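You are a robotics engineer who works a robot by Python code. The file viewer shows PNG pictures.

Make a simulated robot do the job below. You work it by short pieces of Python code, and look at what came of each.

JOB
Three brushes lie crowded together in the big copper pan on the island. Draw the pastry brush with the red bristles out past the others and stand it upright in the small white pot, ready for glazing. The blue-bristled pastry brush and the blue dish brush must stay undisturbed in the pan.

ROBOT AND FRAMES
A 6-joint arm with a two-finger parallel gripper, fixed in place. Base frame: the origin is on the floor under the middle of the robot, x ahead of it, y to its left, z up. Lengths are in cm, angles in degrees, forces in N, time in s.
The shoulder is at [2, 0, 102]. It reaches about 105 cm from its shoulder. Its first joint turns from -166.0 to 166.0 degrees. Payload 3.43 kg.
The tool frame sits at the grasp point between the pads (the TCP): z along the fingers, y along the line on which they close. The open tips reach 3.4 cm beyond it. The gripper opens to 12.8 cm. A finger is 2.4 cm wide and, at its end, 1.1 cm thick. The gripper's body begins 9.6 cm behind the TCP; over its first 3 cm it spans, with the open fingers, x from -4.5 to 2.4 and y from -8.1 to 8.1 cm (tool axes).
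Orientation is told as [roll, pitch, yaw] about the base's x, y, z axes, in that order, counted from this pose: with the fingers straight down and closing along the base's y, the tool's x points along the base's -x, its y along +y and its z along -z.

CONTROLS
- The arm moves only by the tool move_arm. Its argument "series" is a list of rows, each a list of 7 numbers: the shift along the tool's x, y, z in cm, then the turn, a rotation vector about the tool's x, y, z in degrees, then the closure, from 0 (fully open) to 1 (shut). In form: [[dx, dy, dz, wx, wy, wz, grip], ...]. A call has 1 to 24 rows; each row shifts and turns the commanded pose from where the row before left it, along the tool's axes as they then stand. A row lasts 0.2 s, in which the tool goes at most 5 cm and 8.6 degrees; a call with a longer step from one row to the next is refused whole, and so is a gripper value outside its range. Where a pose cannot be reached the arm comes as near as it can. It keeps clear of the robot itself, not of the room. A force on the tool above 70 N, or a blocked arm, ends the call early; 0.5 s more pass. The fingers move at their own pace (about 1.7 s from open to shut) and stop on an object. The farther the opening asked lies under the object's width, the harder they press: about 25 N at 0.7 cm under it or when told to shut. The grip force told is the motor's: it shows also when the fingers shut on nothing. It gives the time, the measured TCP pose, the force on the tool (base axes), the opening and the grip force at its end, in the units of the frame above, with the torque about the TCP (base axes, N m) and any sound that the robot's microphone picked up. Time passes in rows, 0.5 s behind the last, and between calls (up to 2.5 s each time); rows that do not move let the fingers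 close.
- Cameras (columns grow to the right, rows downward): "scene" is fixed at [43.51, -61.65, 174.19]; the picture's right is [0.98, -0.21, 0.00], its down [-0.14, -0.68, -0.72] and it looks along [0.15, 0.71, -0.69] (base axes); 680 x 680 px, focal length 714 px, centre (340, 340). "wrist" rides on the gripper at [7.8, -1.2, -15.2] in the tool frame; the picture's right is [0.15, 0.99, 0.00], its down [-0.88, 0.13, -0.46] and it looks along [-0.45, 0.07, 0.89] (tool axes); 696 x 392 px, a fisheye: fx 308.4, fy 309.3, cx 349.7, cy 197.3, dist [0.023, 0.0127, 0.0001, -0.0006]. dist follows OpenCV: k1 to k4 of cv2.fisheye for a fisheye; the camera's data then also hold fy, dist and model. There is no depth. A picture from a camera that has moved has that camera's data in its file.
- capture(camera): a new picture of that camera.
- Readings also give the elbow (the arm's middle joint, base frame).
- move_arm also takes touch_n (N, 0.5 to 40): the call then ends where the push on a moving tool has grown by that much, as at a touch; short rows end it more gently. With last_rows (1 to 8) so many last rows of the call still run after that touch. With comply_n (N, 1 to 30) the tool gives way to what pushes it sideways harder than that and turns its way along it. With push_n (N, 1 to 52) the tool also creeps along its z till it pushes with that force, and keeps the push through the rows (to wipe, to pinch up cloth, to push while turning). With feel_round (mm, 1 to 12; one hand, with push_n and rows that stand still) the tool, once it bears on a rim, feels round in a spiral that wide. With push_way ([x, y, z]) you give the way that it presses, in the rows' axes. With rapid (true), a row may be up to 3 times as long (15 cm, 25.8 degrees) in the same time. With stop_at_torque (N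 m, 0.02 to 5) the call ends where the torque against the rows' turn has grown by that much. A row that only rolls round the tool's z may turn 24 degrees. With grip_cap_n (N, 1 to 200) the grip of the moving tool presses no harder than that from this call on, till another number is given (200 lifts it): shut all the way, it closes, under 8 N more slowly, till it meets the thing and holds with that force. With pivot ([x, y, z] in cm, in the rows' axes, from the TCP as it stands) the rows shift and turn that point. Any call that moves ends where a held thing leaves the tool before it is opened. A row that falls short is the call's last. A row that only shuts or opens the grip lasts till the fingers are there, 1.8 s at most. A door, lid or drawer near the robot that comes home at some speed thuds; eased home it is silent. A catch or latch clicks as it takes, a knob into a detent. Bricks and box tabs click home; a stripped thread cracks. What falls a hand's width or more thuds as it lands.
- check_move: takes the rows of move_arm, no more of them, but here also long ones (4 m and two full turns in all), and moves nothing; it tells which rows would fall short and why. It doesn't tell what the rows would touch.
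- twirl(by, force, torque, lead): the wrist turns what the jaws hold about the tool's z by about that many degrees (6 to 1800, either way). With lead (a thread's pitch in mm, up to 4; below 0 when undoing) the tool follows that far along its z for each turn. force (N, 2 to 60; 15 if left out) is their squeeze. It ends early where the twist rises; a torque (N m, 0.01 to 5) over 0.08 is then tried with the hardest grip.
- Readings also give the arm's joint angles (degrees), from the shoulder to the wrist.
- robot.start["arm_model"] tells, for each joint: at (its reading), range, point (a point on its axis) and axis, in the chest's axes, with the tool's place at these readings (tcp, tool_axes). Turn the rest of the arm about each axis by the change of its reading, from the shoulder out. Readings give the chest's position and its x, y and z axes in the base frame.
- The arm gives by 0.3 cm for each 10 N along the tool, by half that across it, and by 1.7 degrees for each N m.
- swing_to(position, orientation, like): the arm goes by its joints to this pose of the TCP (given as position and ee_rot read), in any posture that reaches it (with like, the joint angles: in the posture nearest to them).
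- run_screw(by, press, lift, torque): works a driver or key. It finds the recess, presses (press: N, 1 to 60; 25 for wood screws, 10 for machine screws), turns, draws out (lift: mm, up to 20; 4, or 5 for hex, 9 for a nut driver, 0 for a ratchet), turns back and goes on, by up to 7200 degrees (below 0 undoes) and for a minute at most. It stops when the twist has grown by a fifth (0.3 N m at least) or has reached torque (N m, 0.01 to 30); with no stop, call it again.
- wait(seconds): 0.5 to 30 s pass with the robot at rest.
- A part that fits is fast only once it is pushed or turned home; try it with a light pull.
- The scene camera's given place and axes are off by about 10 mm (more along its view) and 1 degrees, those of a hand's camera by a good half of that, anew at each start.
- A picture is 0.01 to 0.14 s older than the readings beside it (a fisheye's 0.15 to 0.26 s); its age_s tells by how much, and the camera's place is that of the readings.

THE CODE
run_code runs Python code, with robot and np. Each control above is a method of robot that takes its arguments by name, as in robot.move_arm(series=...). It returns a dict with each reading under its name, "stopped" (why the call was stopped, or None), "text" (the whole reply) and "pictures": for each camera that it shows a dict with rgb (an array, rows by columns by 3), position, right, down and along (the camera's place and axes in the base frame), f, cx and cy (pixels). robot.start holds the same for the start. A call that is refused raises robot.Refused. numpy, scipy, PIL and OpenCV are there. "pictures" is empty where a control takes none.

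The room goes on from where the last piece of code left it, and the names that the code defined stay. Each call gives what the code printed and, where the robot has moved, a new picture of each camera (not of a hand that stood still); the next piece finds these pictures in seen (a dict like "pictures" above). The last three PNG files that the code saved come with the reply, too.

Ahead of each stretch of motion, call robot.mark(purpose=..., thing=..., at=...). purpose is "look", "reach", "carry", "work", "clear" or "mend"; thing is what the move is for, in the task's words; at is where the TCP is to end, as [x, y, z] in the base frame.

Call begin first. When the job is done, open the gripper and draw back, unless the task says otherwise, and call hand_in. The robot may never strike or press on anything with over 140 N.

Request:
begin()

```text
The code runs in /workdir/runs/start0.
clock: 0.0
position: [25.56, 27.98, 127.34]
ee_rot: [0.0, 0.0, 0.1]
contact_force: [0.4, 0.5, -0.8]
moment: [-0.01, 0.01, 0.0]
finger_gap: 12.8
grasp_force: 0.0
joint angles: [-49.8, -9.1, 0.0, 89.6, 0.0, 99.6, 49.8]
elbow: [0.27, -1.62, 142.01]
chest position: [0.06, 0.05, 101.94]
chest axes: [[1.0, 0.0, -0.0001], [0.0, 1.0, 0.0], [0.0001, 0.0, 1.0]]
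at 0 s; pictures: scene, wrist
```

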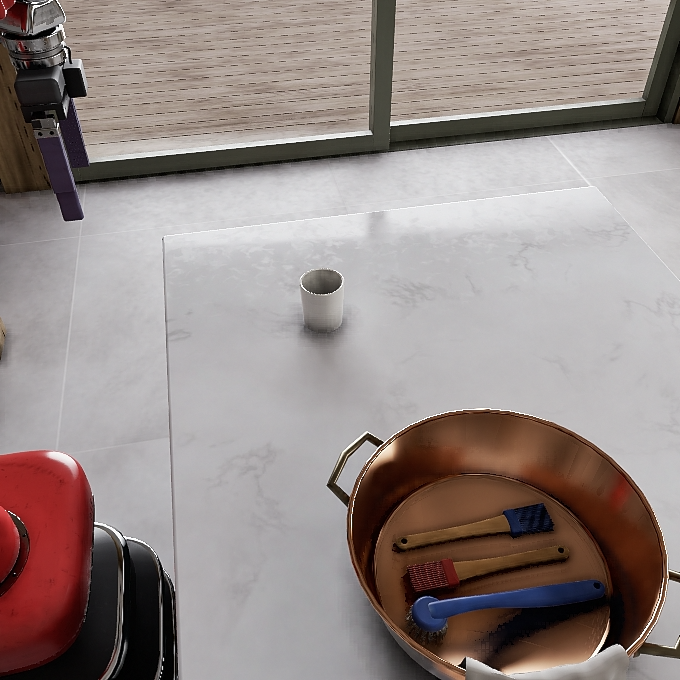

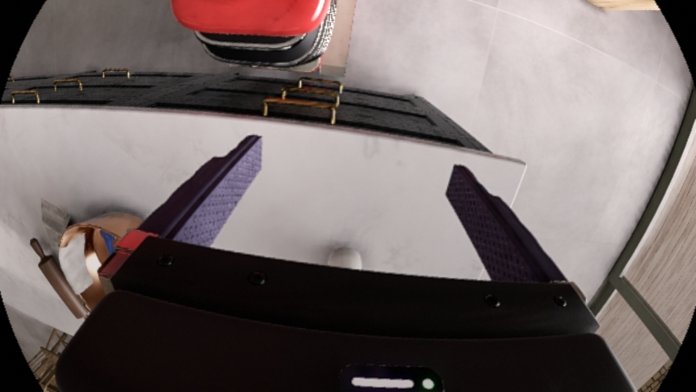

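```python
import numpy as np, cv2
from PIL import Image
s=robot.start
print({k:v for k,v in s.items() if k not in('pictures',)})
for c,p in s['pictures'].items():
    print(c,{k:v for k,v in p.items() if k!='rgb'})
im=Image.fromarray(s['pictures']['scene']['rgb'])
im.crop((320,390,680,680)).resize((1440,1160),Image.LANCZOS).save('a.png')
im.crop((270,240,380,350)).resize((880,880),Image.LANCZOS).save('b.png')
Image.fromarray(s['pictures']['wrist']['rgb']).resize((1392,784),Image.LANCZOS).save('c.png')
```

```text
{'stopped': None, 'text': 'clock: 0.0\nposition: [25.56, 27.98, 127.34]\nee_rot: [0.0, 0.0, 0.1]\ncontact_force: [0.4, 0.5, -0.8]\nmoment: [-0.01, 0.01, 0.0]\nfinger_gap: 12.8\ngrasp_force: 0.0\njoint angles: [-49.8, -9.1, 0.0, 89.6, 0.0, 99.6, 49.8]\nelbow: [0.27, -1.62, 142.01]\nchest position: [0.06, 0.05, 101.94]\nchest axes: [[1.0, 0.0, -0.0001], [0.0, 1.0, 0.0], [0.0001, 0.0, 1.0]]', 'clock': 0.0, 'position': [25.56, 27.98, 127.34], 'ee_rot': [0.0, 0.0, 0.1], 'contact_force': [0.4, 0.5, -0.8], 'moment': [-0.01, 0.01, 0.0], 'finger_gap': 12.8, 'grasp_force': 0.0, 'joint angles': [-49.8, -9.1, 0.0, 89.6, 0.0, 99.6, 49.8], 'elbow': [0.27, -1.62, 142.01], 'chest position': [0.06, 0.05, 101.94], 'chest axes': [[1.0, 0.0, -0.0001], [0.0, 1.0, 0.0], [0.0001, 0.0, 1.0]], 'arm_model': {'at': [-49.84, -9.15, 0.0, 89.57, 0.0, 99.58, 49.84], 'range': [[-164.0, 164.0], [-84.0, 118.0], [0.0, 0.0], [2.0, 147.0], [-164.0, 164.0], [-115.0, 115.0], [-172.0, 172.0]], 'point': [[1.99, 0.0, -17.35], [1.99, 0.0, 0.15], [0.76, -1.46, 11.95], [0.45, -1.82, 40.12], [8.19, 7.35, 46.21], [25.55, 27.93, 50.75], [25.55, 27.93, 43.75]], 'axis': [[0.0001, 0.0, -1.0], [-0.7643, 0.6449, -0.0001], [0.0, 0.0, 0.0], [-0.7643, 0.6449, -0.0001], [0.6359, 0.7536, 0.1665], [-0.7643, 0.6449, -0.0001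], [0.0001, -0.0001, -1.0]], 'slides': [False, False, False, False, False, False, False], 'tcp': [25.56, 27.93, 25.65], 'tool_axes': [[-1.0, 0.0, -0.0001], [0.0, 1.0, -0.0001], [0.0001, -0.0001, -1.0]]}}
scene {'position': array([ 43.51, -61.65, 174.19]), 'right': array([ 0.9784, -0.2065,  0.    ]), 'down': array([-0.1429, -0.6771, -0.7219]), 'along': array([ 0.1491,  0.7063, -0.692 ]), 'f': 713.5, 'cx': 340.0, 'cy': 340.0, 'age_s': 0.018}
wrist {'position': array([ 17.77,  26.71, 142.75]), 'right': array([-1.456e-01,  9.893e-01,  5.000e-04]), 'down': array([0.88  , 0.1293, 0.4571]), 'along': array([ 0.4522,  0.0669, -0.8894]), 'f': 308.4, 'cx': 349.7, 'cy': 197.3, 'fy': 309.3, 'dist': array([ 0.023 ,  0.0127,  0.0001, -0.0006]), 'model': 'fisheye', 'age_s': 0.19}
at 0 s; pictures: a.png, b.png, c.png
```

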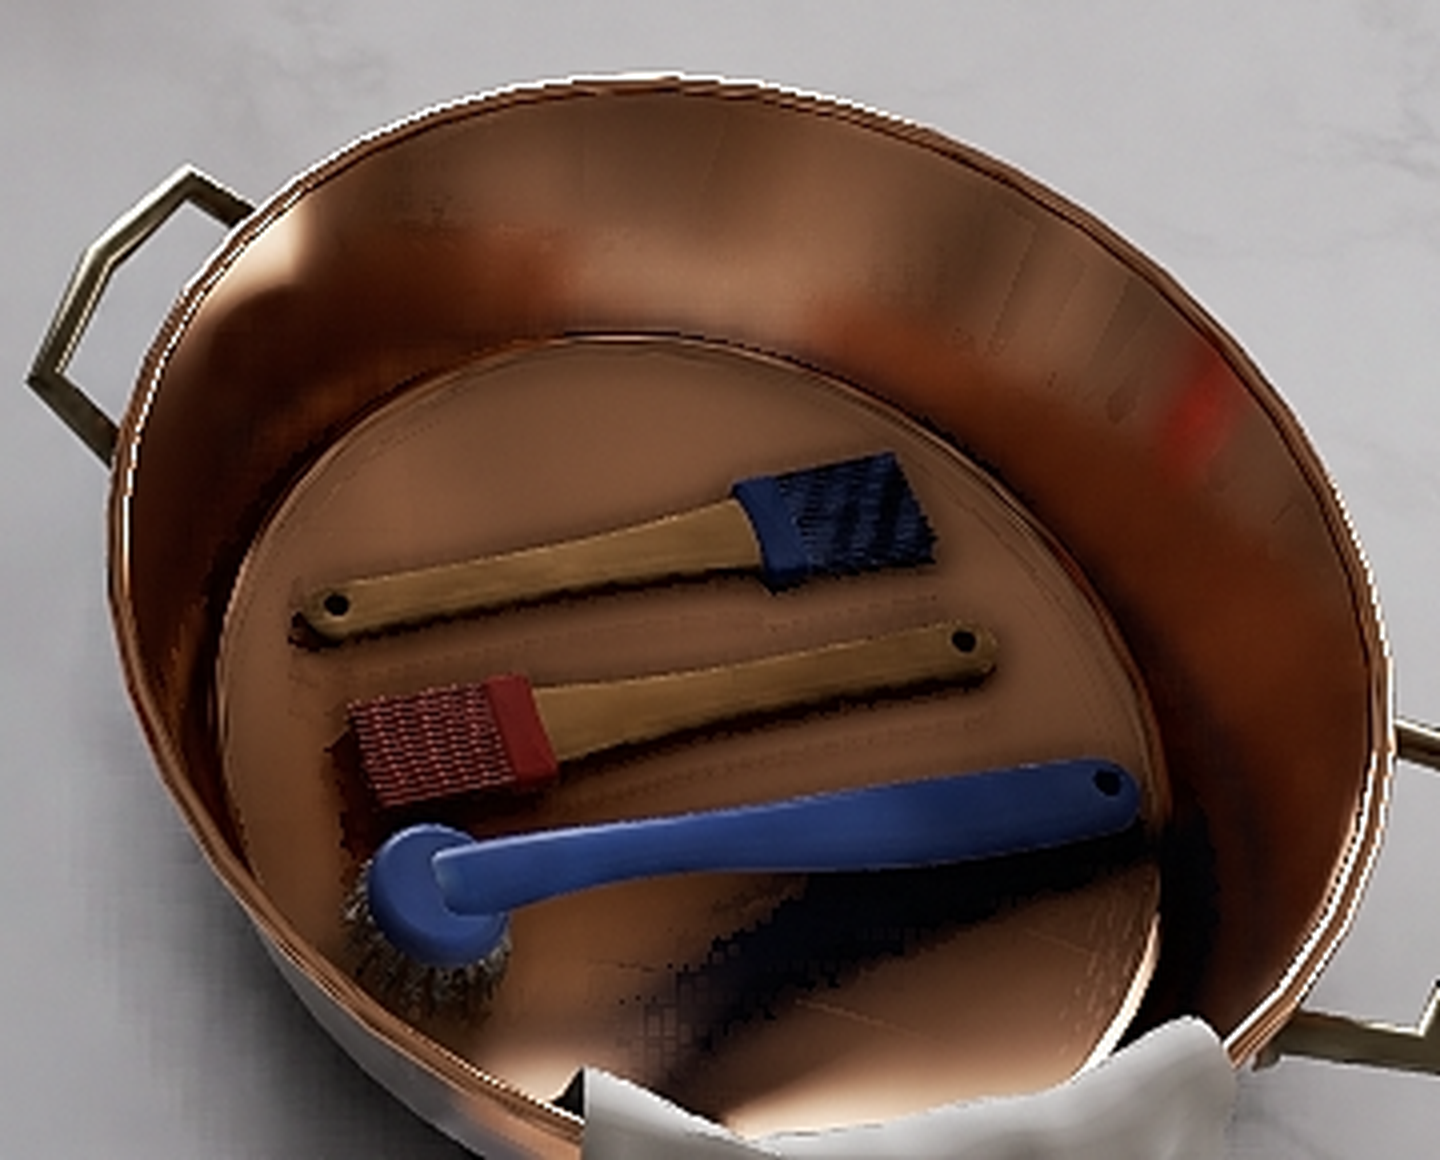

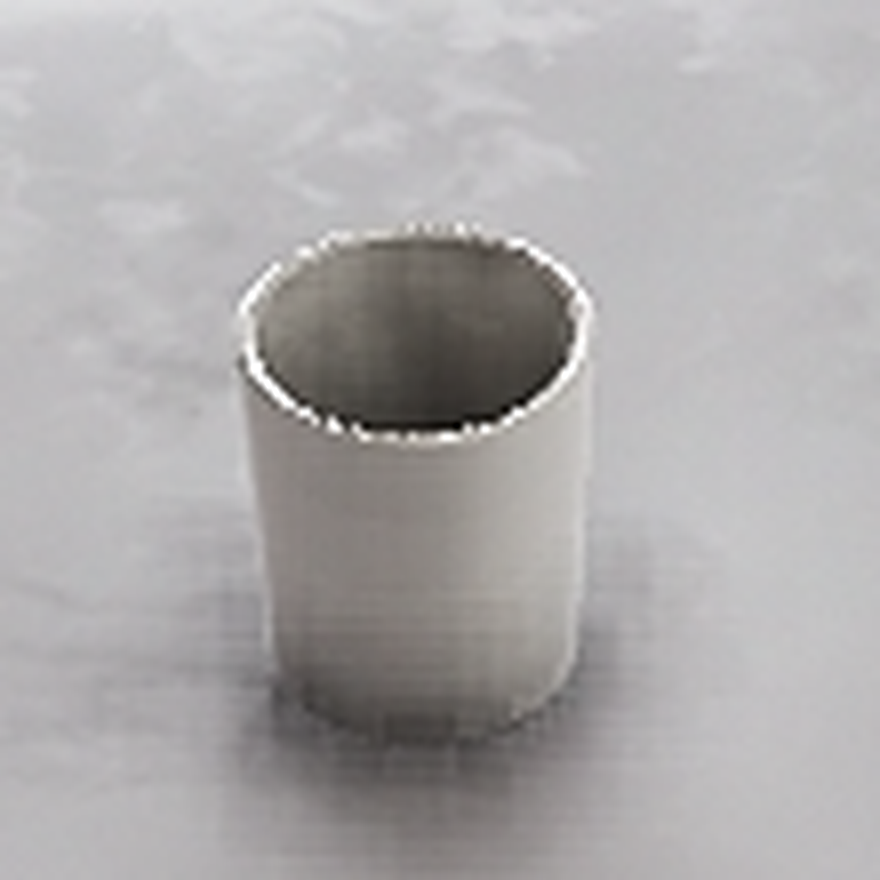

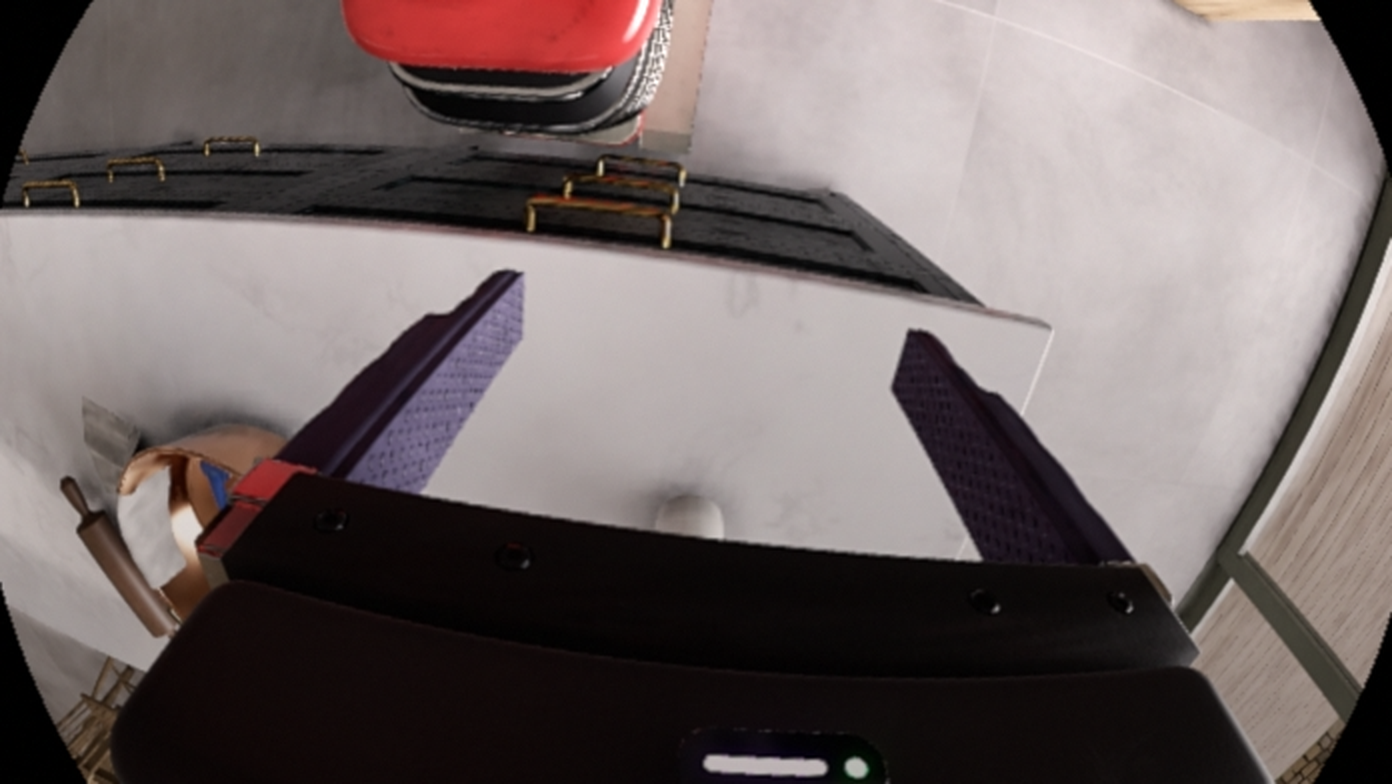

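```python
from scipy.spatial.transform import Rotation as Rot
from scipy.optimize import least_squares
def ray(p,u,v):
    if p.get('model')=='fisheye':
        x=(u-p['cx'])/p['f']; y=(v-p['cy'])/p['fy']
        td=np.hypot(x,y); k=p['dist']; t=td
        for i in range(30):
            f=t*(1+k[0]*t**2+k[1]*t**4+k[2]*t**6+k[3]*t**8)-td
            df=1+3*k[0]*t**2+5*k[1]*t**4+7*k[2]*t**6+9*k[3]*t**8
            t-=f/df
        d=np.array([np.sin(t)*x/max(td,1e-9),np.sin(t)*y/max(td,1e-9),np.cos(t)])
    else:
        d=np.array([(u-p['cx'])/p['f'],(v-p['cy'])/p['f'],1.])
    w=d[0]*np.array(p['right'])+d[1]*np.array(p['down'])+d[2]*np.array(p['along'])
    return np.array(p['position'],float),w/np.linalg.norm(w)
def proj(p,X):
    X=np.atleast_2d(np.array(X,float))-p['position']
    x=X@p['right'];y=X@p['down'];z=X@p['along']
    if p.get('model')=='fisheye':
        r=np.hypot(x,y);t=np.arctan2(r,z);k=p['dist']
        td=t*(1+k[0]*t**2+k[1]*t**4+k[2]*t**6+k[3]*t**8)
        return np.c_[p['cx']+p['f']*td*x/np.maximum(r,1e-9),p['cy']+p['fy']*td*y/np.maximum(r,1e-9)]
    return np.c_[p['cx']+p['f']*x/z,p['cy']+p['f']*y/z]
def onz(p,u,v,z):
    o,d=ray(p,u,v); return o+d*(z-o[2])/d[2]
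def tri(*rs):
    A=np.zeros((3,3));b=np.zeros(3)
    for o,d in rs:
        M=np.eye(3)-np.outer(d,d);A+=M;b+=M@o
    X=np.linalg.solve(A,b)
    return X,[round(float(np.linalg.norm(np.cross(X-o,d))),2) for o,d in rs]
np.set_printoptions(precision=2,suppress=True)
S0=s['pictures']['scene'];W0=s['pictures']['wrist']
print('corner',tri(ray(S0,163.5,237),ray(W0,526.5,162.5)))
for z in (86,88,90,92):
    print(z,'edge',onz(S0,163.5,237,z),onz(S0,178,660,z),onz(S0,595,186,z),'| W',onz(W0,526.5,162.5,z),onz(W0,300,120,z),onz(W0,100,105,z))
print('fingers',proj(S0,[[25.56,27.98-6.4,127.34-3.4],[25.56,27.98+6.4,127.34-3.4]]))
print('fingers W',proj(W0,[[25.56+a,27.98+b,127.34-3.4] for a in(-1.2,1.2) for b in (-6.4,6.4)]))
im.crop((0,60,140,240)).resize((840,1080),Image.LANCZOS).save('a.png')
```

```text
corner (array([32.7 , 68.33, 85.02]), [0.22, 0.22])
86 edge [32.66 66.65 86.  ] [ 31.6  -22.62  86.  ] [130.62  66.42  86.  ] | W [32.64 67.79 86.  ] [31.87 19.37 86.  ] [ 31.79 -27.87  86.  ]
88 edge [32.91 63.74 88.  ] [ 31.87 -23.51  88.  ] [128.64  63.51  88.  ] | W [32.12 66.34 88.  ] [31.37 19.63 88.  ] [ 31.29 -25.95  88.  ]
90 edge [33.15 60.83 90.  ] [ 32.14 -24.39  90.  ] [126.67  60.61  90.  ] | W [31.59 64.89 90.  ] [30.88 19.89 90.  ] [ 30.8  -24.02  90.  ]
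92 edge [33.4  57.92 92.  ] [ 32.41 -25.28  92.  ] [124.69  57.7   92.  ] | W [31.07 63.44 92.  ] [30.38 20.14 92.  ] [ 30.3 -22.1  92. ]
fingers [[ 67.19 202.5 ]
 [ 73.   153.05]]
fingers W [[257.04 144.07]
 [447.27 170.58]
 [256.17 177.49]
 [438.12 201.61]]
at 0 s; pictures: a.png
```

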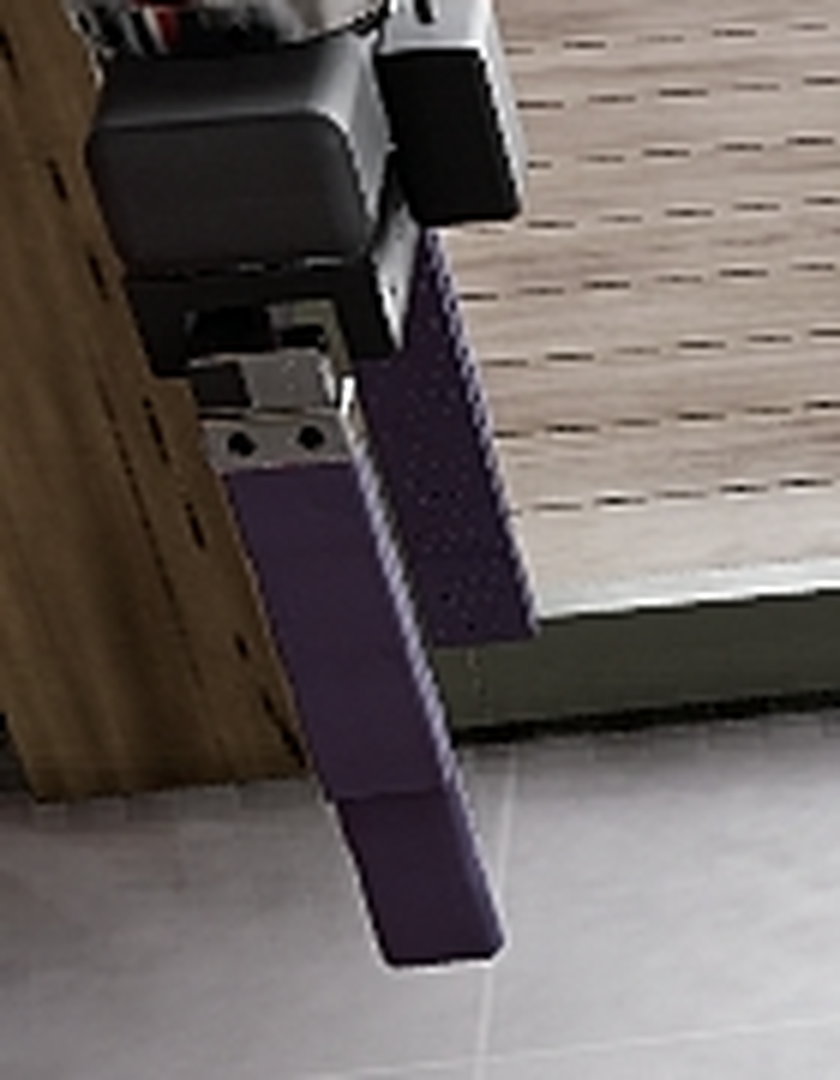

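```python
def adj(p,dx):
    # dx: 3 shift (camera axes, cm), 3 rot (camera axes, deg)
    R=np.c_[p['right'],p['down'],p['along']]
    U,_,Vt=np.linalg.svd(R);R=U@Vt
    q=dict(p);q['position']=np.array(p['position'])+R@dx[:3]
    R2=R@Rot.from_rotvec(np.radians(dx[3:6])).as_matrix()
    q['right'],q['down'],q['along']=R2.T
    return q
T0=np.array(s['position'])
fS=[(T0+[0,-7.5,-3.4],(73.5,220.5)),(T0+[1.2,6.4,-3.4],(89.5,166))]
fW=[(T0+[-1.2,-6.4,-3.4],(261.5,136)),(T0+[-1.2,6.4,-3.4],(454.5,165)),(T0+[1.2,-6.4,-3.4],(261.5,169)),(T0+[1.2,6.4,-3.4],(446,193.5))]
def res(x):
    S=adj(S0,x[:6]);W=adj(W0,x[6:12]);z=x[12];r=[]
    for X,uv in fS:r+=list((proj(S,X)[0]-uv)/1.)
    for X,uv in fW:r+=list((proj(W,X)[0]-uv)/2.)
    C=[x[13],x[14],z]
    r+=list(proj(S,C)[0]-(163.5,237));r+=list(proj(W,C)[0]-(526.5,162.5))
    a=x[15]
    for P in (onz(S,178,660,z),onz(W,300,120,z),onz(W,100,105,z)):
        r.append((P[0]-x[13]-a*(P[1]-x[14]))/0.4)
    P=onz(S,595,186,z);r.append((P[1]-x[14]+a*(P[0]-x[13]))/0.4)
    r+=list(x[:3]/1.0)+list(x[3:6]/0.8)+list(x[6:9]/0.5)+list(x[9:12]/0.6)
    return np.array(r)
o=least_squares(res,np.r_[np.zeros(12),88,32,66,0]);x=o.x;print(x,o.fun)
print(np.sqrt(np.diag(np.linalg.inv(o.jac.T@o.jac))))
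S=adj(S0,x[:6]);zc=x[12]
def c4(u,v):return 320+u/4-.5+.125,390+v/4-.5+.125
for n,uv in dict(red_tip=(365,755),red_fer=(545,722),red_hole=(964,641),red_end=(997,645),blue_end=(305,612),blue_tip=(915,508),dish_head=(437,893),dish_end=(1138,795)).items():
    print(n,onz(S,*c4(*uv),zc+1.3))
print('pot base front',onz(S,323,333,zc))
for h in (8,9,10,11):
    print(h,[onz(S,*uv,zc+h) for uv in((300,281),(344,281),(322,268),(322,295))])
def circfit(P):
    A=np.c_[2*P[:,0],2*P[:,1],np.ones(len(P))];c=np.linalg.lstsq(A,(P[:,:2]**2).sum(1),rcond=None)[0]
    r=np.sqrt(c[2]+c[0]**2+c[1]**2);return c[:2],r,np.std(np.linalg.norm(P[:,:2]-c[:2],axis=1))
print('floor',circfit(np.array([onz(S,*c4(*uv),zc+.5) for uv in[(620,338),(400,405),(260,540),(220,680),(850,385),(1050,545),(1155,760),(1150,960),(1095,1060)]])))
for h in (10,12,14,16):
    print('rim',h,circfit(np.array([onz(S,*c4(*uv),zc+h) for uv in[(650,75),(400,130),(200,270),(110,540),(180,800),(400,1070),(900,115),(1200,300),(1370,580),(1385,800),(1280,1030)]])))
```

```text
[-0.01 -0.49 -0.16  0.63 -0.47  0.2  -0.38  0.36  0.27 -0.36 -0.13 -0.15
 90.84 32.1  63.84  0.01] [ 0.49  0.18 -0.48 -0.34  0.45 -0.18 -0.02 -0.77 -0.19  0.39 -0.51  0.72
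 -0.01  0.07  0.1  -0.14  0.17 -0.66  0.14  0.02 -0.01 -0.49 -0.16  0.79
 -0.59  0.25 -0.75  0.71  0.53 -0.59 -0.22 -0.25]
[0.64 0.65 0.91 0.35 0.3  0.29 0.21 0.18 0.2  0.46 0.52 0.34 0.85 0.29
 0.97 0.01]
red_tip [ 60.56 -19.5   92.14]
red_fer [ 66.39 -19.59  92.14]
red_hole [ 80.43 -19.68  92.14]
red_end [ 81.4  -20.03  92.14]
blue_end [ 60.03 -14.28  92.14]
blue_tip [ 80.92 -14.74  92.14]
dish_head [ 61.45 -24.25  92.14]
dish_end [ 83.42 -25.7   92.14]
pot base front [58.49 28.59 90.84]
8 [array([55.67, 33.7 , 98.84]), array([63.  , 32.1 , 98.84]), array([60.01, 36.47, 98.84]), array([58.64, 29.22, 98.84])]
9 [array([55.51, 32.45, 99.84]), array([62.74, 30.87, 99.84]), array([59.79, 35.18, 99.84]), array([58.45, 28.03, 99.84])]
10 [array([ 55.35,  31.19, 100.84]), array([ 62.49,  29.63, 100.84]), array([ 59.57,  33.89, 100.84]), array([ 58.25,  26.83, 100.84])]
11 [array([ 55.19,  29.94, 101.84]), array([ 62.23,  28.4 , 101.84]), array([ 59.36,  32.59, 101.84]), array([ 58.05,  25.64, 101.84])]
floor (array([ 70.95, -20.11]), np.float64(14.71876742135086), np.float64(0.13873631981232812))
rim 10 (array([ 71.2 , -19.85]), np.float64(18.47843709278724), np.float64(0.1634322774224635))
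rim 12 (array([ 70.45, -20.98]), np.float64(17.97775939829721), np.float64(0.15900404058326456))
rim 14 (array([ 69.7, -22.1]), np.float64(17.47708170380725), np.float64(0.15457580374406618))
rim 16 (array([ 68.95, -23.23]), np.float64(16.976404009317402), np.float64(0.1501475669048681))
at 0 s; pictures: none, as the robot has not moved
```

```python
R0=np.diag([-1.,1,-1])
def Rof(rpy): return Rot.from_euler('xyz',rpy,degrees=True).as_matrix()@R0
def rpyof(R): return Rot.from_matrix(R@R0.T).as_euler('xyz',degrees=True)
def rows_from(p,R,poses):
    rows=[];p=np.array(p,float)
    for q,Q,g in poses:
        d=R.T@(np.array(q)-p);w=np.degrees(Rot.from_matrix(R.T@Q).as_rotvec())
        rows.append([float(v) for v in (*d,*w,g)]);p=np.array(q,float);R=Q
    return rows
def ease(n):
    t=np.arange(1,n+1)/n;return (1-np.cos(np.pi*t))/2
def line(p,R,q,Q,g0,g1,n):
    p=np.array(p,float);q=np.array(q,float);w=Rot.from_matrix(R.T@Q).as_rotvec()
    return [(p+(q-p)*t,R@Rot.from_rotvec(w*t).as_matrix(),g0+(g1-g0)*t) for t in ease(n)]
G=1-3.7/12.8
log=[s]
robot.mark(purpose='reach',thing='pastry brush with the red bristles',at=[73,-19.7,95])
cp,cR=np.array(s['position']),Rof(s['ee_rot'])
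q=np.array([50,9,122.]);Q=Rof([0,0,0])
rows=rows_from(cp,cR,line(cp,cR,q,Q,0,G,11))
r=robot.move_arm(series=rows);log.append(r);print(r['text']);cp,cR=q,Q
```

```text
clock: 3.5
position: [50.12, 8.89, 122.13]
ee_rot: [-0.1, 0.0, 0.1]
contact_force: [-0.7, 1.0, 1.4]
moment: [0.02, -0.01, 0.01]
finger_gap: 3.85
grasp_force: 0.0
joint angles: [-10.7, 7.3, 0.0, 79.3, -0.2, 93.5, 10.6]
elbow: [10.77, 1.78, 140.91]
joints allow a turn about the tool's z of: [160.0, -180.0]
chest position: [0.08, 0.05, 101.94]
chest axes: [[1.0, 0.0, -0.0003], [0.0, 1.0, 0.0], [0.0003, 0.0, 1.0]]
at 3 s; pictures: scene, wrist
```

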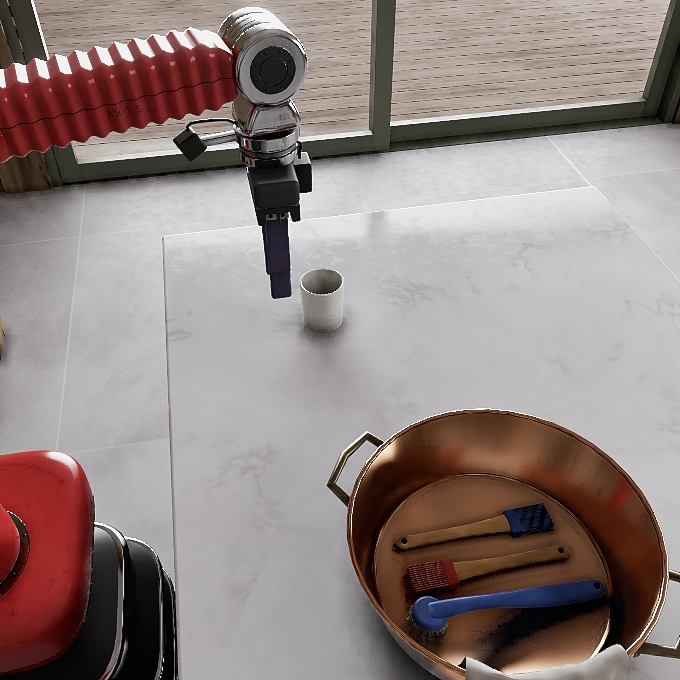

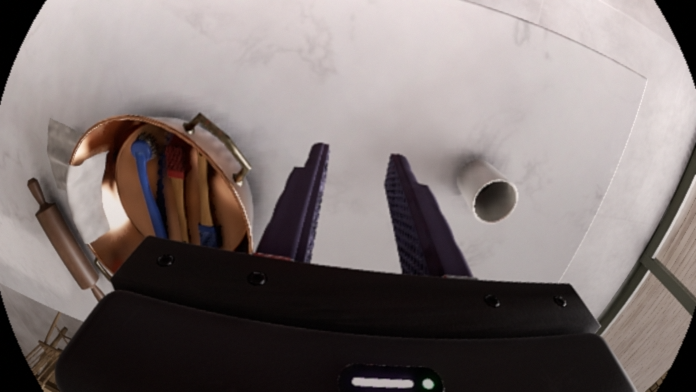

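```python
S1=seen['scene'];W1=seen['wrist'];print({k:v for k,v in W1.items() if k!='rgb'})
def zoom(p,box,k,name,gamma=1.0,pts=None,grid=10):
    from PIL import ImageDraw
    a=(255*(p['rgb']/255.)**gamma).astype(np.uint8)
    im=Image.fromarray(a).crop(box).resize(((box[2]-box[0])*k,(box[3]-box[1])*k),Image.BICUBIC)
    d=ImageDraw.Draw(im)
    for u in range(-(-box[0]//grid)*grid,box[2],grid):
        X=(u-box[0]+.5)*k;d.line([X,0,X,8],fill='yellow');d.text((X+2,8),str(u),fill='lime')
        for v in range(-(-box[1]//grid)*grid,box[3],grid):
            Y=(v-box[1]+.5)*k;d.rectangle([X-.5,Y-.5,X+.5,Y+.5],fill='lime')
    for v in range(-(-box[1]//grid)*grid,box[3],grid):
        Y=(v-box[1]+.5)*k;d.line([0,Y,8,Y],fill='yellow');d.text((10,Y-5),str(v),fill='lime')
    if pts is not None:
        for u,v in pts:
            X=(u-box[0]+.5)*k;Y=(v-box[1]+.5)*k;d.ellipse([X-2,Y-2,X+2,Y+2],fill='cyan')
    im.save(name)
zoom(W1,(440,140,540,240),10,'a.png',.8)
zoom(W1,(110,100,270,260),7,'b.png',.7)
zoom(S1,(255,250,355,345),10,'c.png',.8)
```

```text
{'position': array([ 42.18,   7.89, 137.52]), 'right': array([-0.15,  0.99, -0.  ]), 'down': array([0.88, 0.13, 0.45]), 'along': array([ 0.45,  0.06, -0.89]), 'f': 308.4, 'cx': 349.7, 'cy': 197.3, 'fy': 309.3, 'dist': array([ 0.02,  0.01,  0.  , -0.  ]), 'model': 'fisheye', 'age_s': 0.185}
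at 3 s; pictures: a.png, b.png, c.png
```

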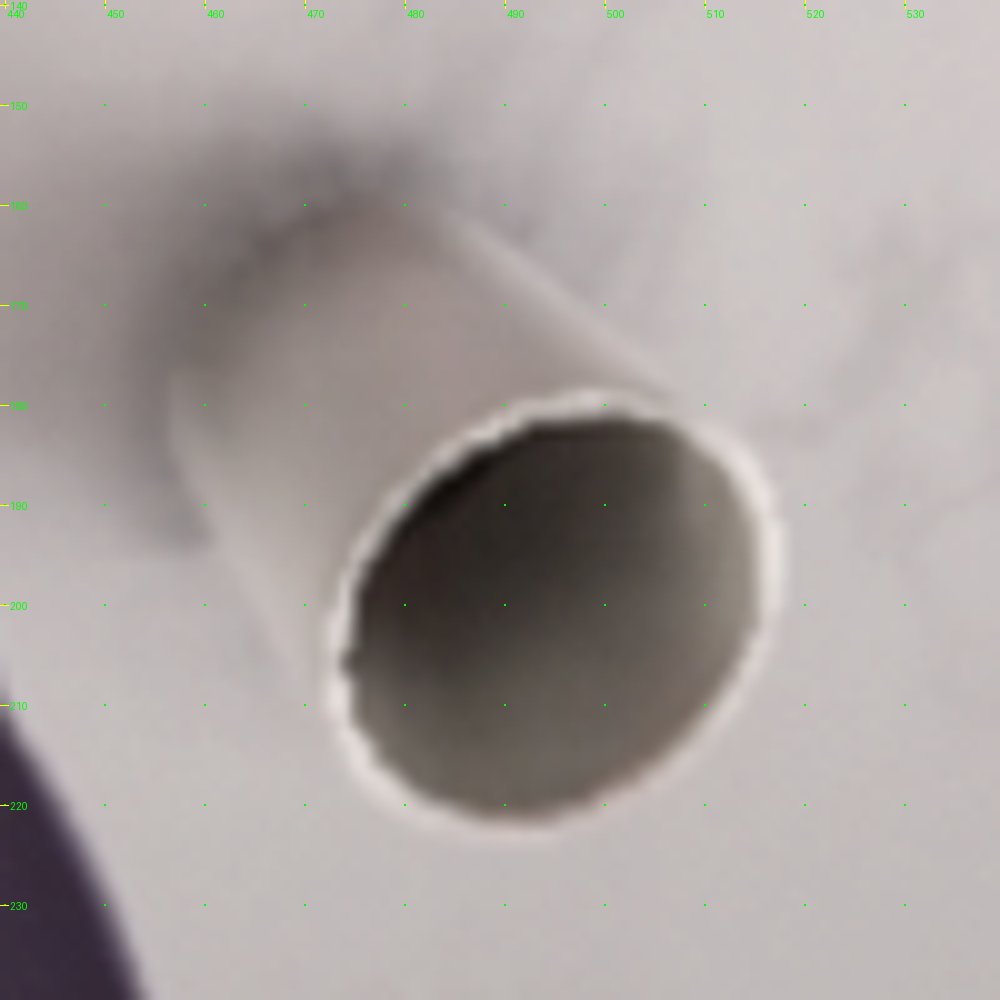

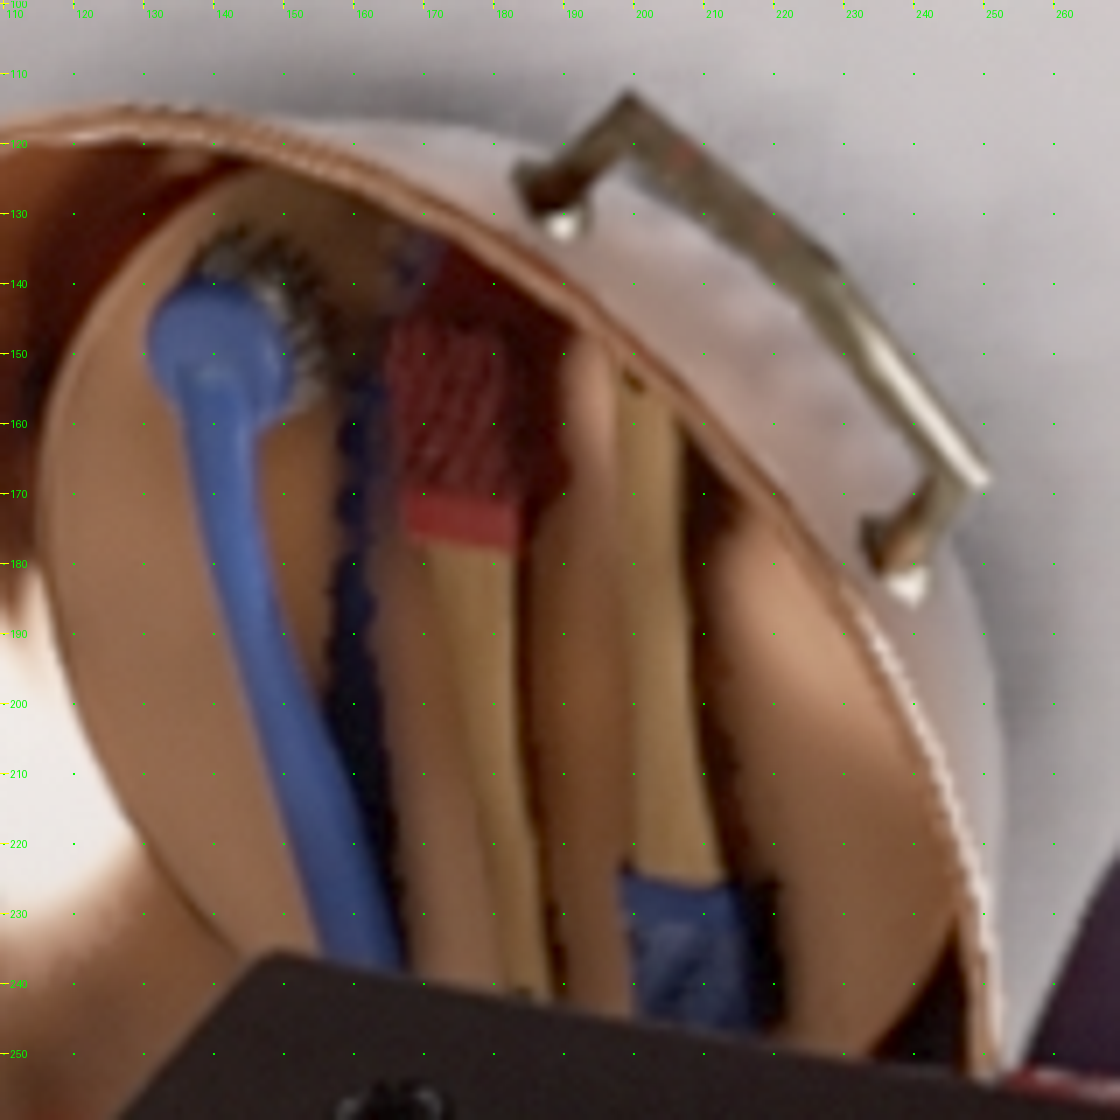

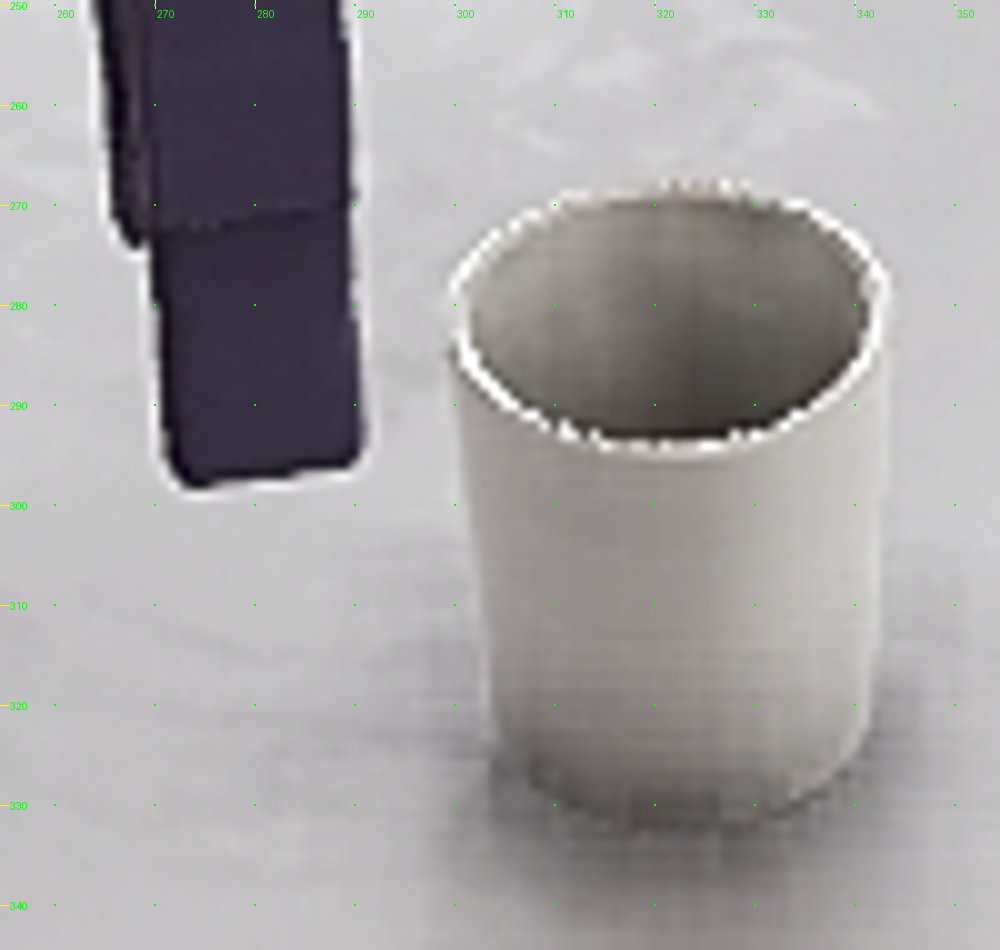

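```python
views={'S':S0,'W0':W0,'W1':W1}
feats={'corner':{'S':(163.5,237),'W0':(526.2,162.3),'W1':(647.5,78)},
'bhole':{'S':c4(337,605),'W1':(200,154)},
'rhole':{'S':c4(964,641),'W1':(184,242)},
'rfer':{'S':c4(540,718),'W1':(175.5,177)},
'bfer':{'S':c4(752,530),'W1':(206,225.5)},
'h1':{'S':c4(36,378),'W1':(199.5,115)},
'h2':{'S':c4(190,173),'W1':(248.5,168)},
'dhead':{'S':c4(437,890),'W1':(140,149.5)}}
def toolpt(r,v): return np.array(r['position'])+Rof(r['ee_rot'])@np.array(v,float)
known=[('S',toolpt(s,[0,-7.5,3.4]),(73.5,220.5),1.5),('S',toolpt(s,[-1.2,6.4,3.4]),(89.5,166),1.5),
('S',toolpt(log[1],[0,-3.02,3.4]),(281,297.3),1.5)]+[('W0',X,uv,3) for X,uv in fW]
rim={'S':[(300.4,280.5),(304.5,273.8),(311,269.8),(322,268.5),(335,270.5),(340.5,274.8),(342.6,280),(339.5,287.3),(333,291.8),(322,294.3),(311,292.7),(304,288.3)],
'W1':[(498,179.5),(488,182.8),(479,190),(474,199),(473,209),(477,217.5),(484,221.6),(492,222.6),(501,220),(509,214),(515,204),(516.7,195),(513.5,186),(506,180.7)]}
def cams(x): return {k:adj(p,x[:6] if k[0]=='S' else x[6:12]) for k,p in views.items()}
def BA():
    names=list(feats)
    X0=[tri(*[ray(views[k],*uv) for k,uv in feats[n].items()])[0] for n in names]
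    def res(x):
        C=cams(x);r=[]
        for k,X,uv,sg in known:r+=list((proj(C[k],X)[0]-uv)/sg)
        for i,n in enumerate(names):
            for k,uv in feats[n].items():r+=list(proj(C[k],x[16+3*i:19+3*i])[0]-uv)
        for k,L in rim.items():
            for uv in L:r.append((np.linalg.norm(onz(C[k],*uv,x[14])[:2]-x[12:14])-x[15])/0.25)
        r+=list(x[:3]/[.8,.8,1.5])+list(x[3:6]/0.8)+list(x[6:9]/0.5)+list(x[9:12]/0.6)
        return np.array(r)
    o=least_squares(res,np.r_[np.zeros(12),59,31,100,3.5,np.ravel(X0)],loss='soft_l1')
    x=o.x;sd=np.sqrt(np.diag(np.linalg.inv(o.jac.T@o.jac)))
    print('cam',x[:12]);print('pot',x[12:16],sd[12:16])
    F={n:x[16+3*i:19+3*i] for i,n in enumerate(names)}
    for i,n in enumerate(names):print(n,F[n],sd[16+3*i:19+3*i])
    print(o.fun)
    return x,F
xb,F=BA()
```

```text
cam [ 0.39 -0.11 -1.04  0.81 -0.45 -0.02 -0.24  0.23  0.31 -0.74 -0.49 -0.24]
pot [ 59.37  31.25 100.26   3.56] [0.37 0.44 0.56 0.07]
corner [32.28 63.04 91.5 ] [0.42 0.53 0.55]
bhole [ 61.54 -15.03  92.82] [0.35 0.4  0.56]
rhole [ 80.76 -20.44  92.89] [0.54 0.51 0.63]
rfer [ 66.6  -20.26  92.91] [0.4  0.45 0.59]
bfer [ 75.76 -15.04  92.69] [0.49 0.45 0.6 ]
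h1 [ 52.58 -10.48 101.52] [0.24 0.29 0.43]
h2 [ 59.05  -3.57 101.6 ] [0.28 0.26 0.43]
dhead [ 61.35 -25.91  94.89] [0.35 0.47 0.58]
[ 0.26 -0.13 -0.38  0.05  0.68  0.07  0.19 -0.22  0.12 -0.56 -0.19  0.15
 -0.23  0.45 -0.26 -0.    0.19  0.35 -0.35 -0.09  0.42 -0.22 -0.05 -0.68
 -0.01  0.01  0.    0.03 -0.22  0.14  0.04  0.38  0.29 -0.25 -0.07 -0.6
  0.14 -0.05 -0.01 -0.15 -0.24  0.14  0.02  0.27 -0.42  0.2   0.07  0.8
  0.07 -0.1   0.12 -0.57  0.26  0.12 -0.02 -0.24 -0.13  0.09  0.06 -0.22
  0.15 -0.02  0.07  0.01  0.01  0.03 -0.1   0.09  0.16  0.08 -0.16  0.07
  0.07 -0.    0.49 -0.14 -0.69  1.02 -0.56 -0.02 -0.48  0.46  0.63 -1.24
 -0.82 -0.4 ]
at 3 s; pictures: none, as the robot has not moved
```

```python
def bez(P,t):
    P=[np.array(p,float) for p in P]
    while len(P)>1:P=[a+(b-a)*t for a,b in zip(P,P[1:])]
    return P[0]
q=np.array([73.0,-20.3,102.]);Q=Rof([0,0,-0.7])
L=line(cp,cR,q,Q,G,G,15)
poses=[(bez([cp,[69,-15.5,114],q],t),l[1],G) for t,l in zip(ease(15),L)]
rows=rows_from(cp,cR,poses)
print(max(np.linalg.norm(r_[:3]) for r_ in rows))
c=robot.check_move(series=rows);print(c)
```

```text
4.842641772508336
{'stopped': None, 'text': 'every row is in reach', 'every row is in reach': '', 'pictures': {}}
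at 3 s; pictures: scene, wrist
```

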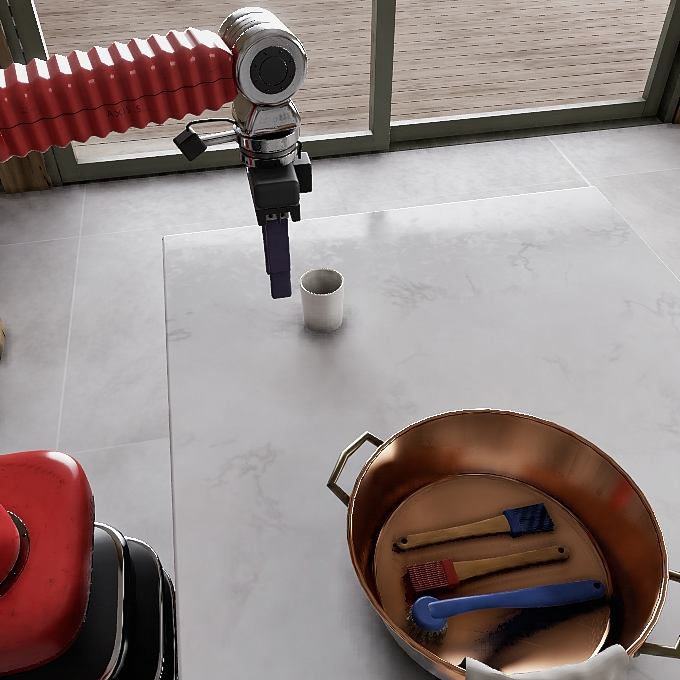

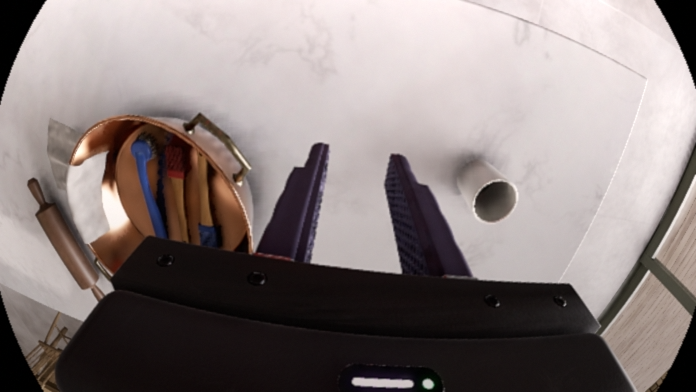

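```python
r=robot.move_arm(series=rows);log.append(r);print(r['text']);cp,cR=q,Q
```

```text
clock: 6.9
position: [72.96, -20.36, 102.2]
ee_rot: [0.1, 0.1, -0.8]
contact_force: [0.5, 0.4, 0.1]
moment: [-0.03, 0.02, -0.01]
finger_gap: 3.85
grasp_force: 0.0
joint angles: [16.1, 51.4, 0.0, 38.9, 0.1, 89.7, -15.3]
elbow: [34.14, -9.4, 123.82]
joints allow a turn about the tool's z of: [180.0, -150.0]
chest position: [0.1, 0.05, 101.94]
chest axes: [[1.0, 0.0, -0.0005], [0.0, 1.0, 0.0], [0.0005, 0.0, 1.0]]
at 7 s; pictures: scene, wrist
```

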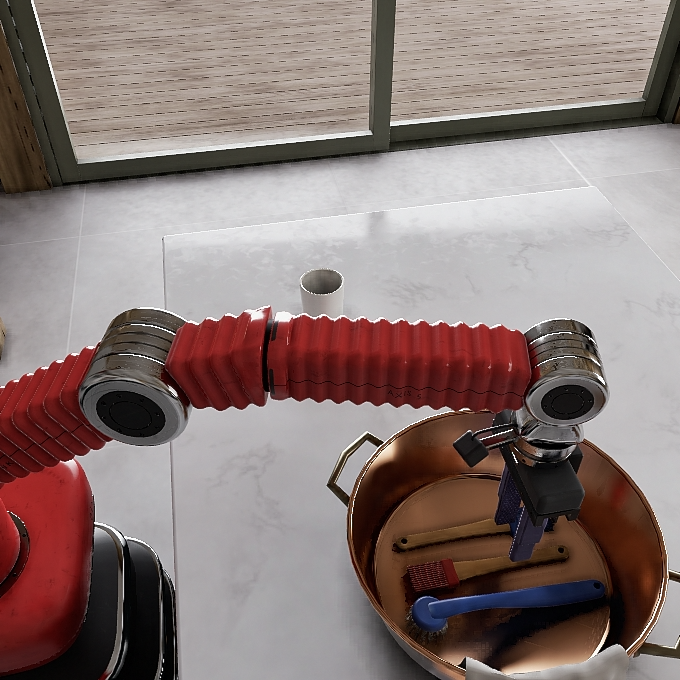

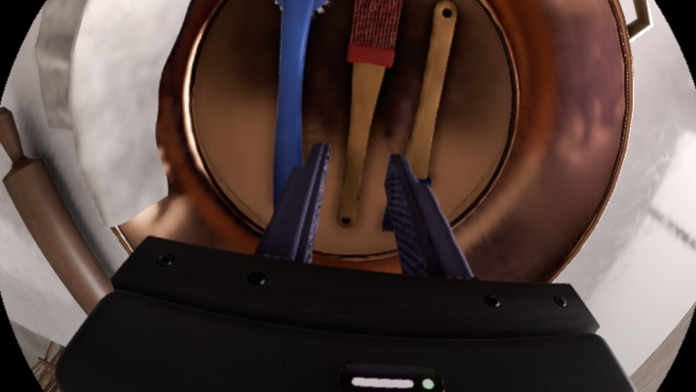

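```python
S2=seen['scene'];W2=seen['wrist']
zoom(W2,(260,0,480,245),5,'a.png',.65)
zoom(S2,(480,490,590,590),10,'b.png',.6)
zoom(W2,(600,0,680,70),10,'c.png',.7)
```

```text
at 7 s; pictures: a.png, b.png, c.png
```

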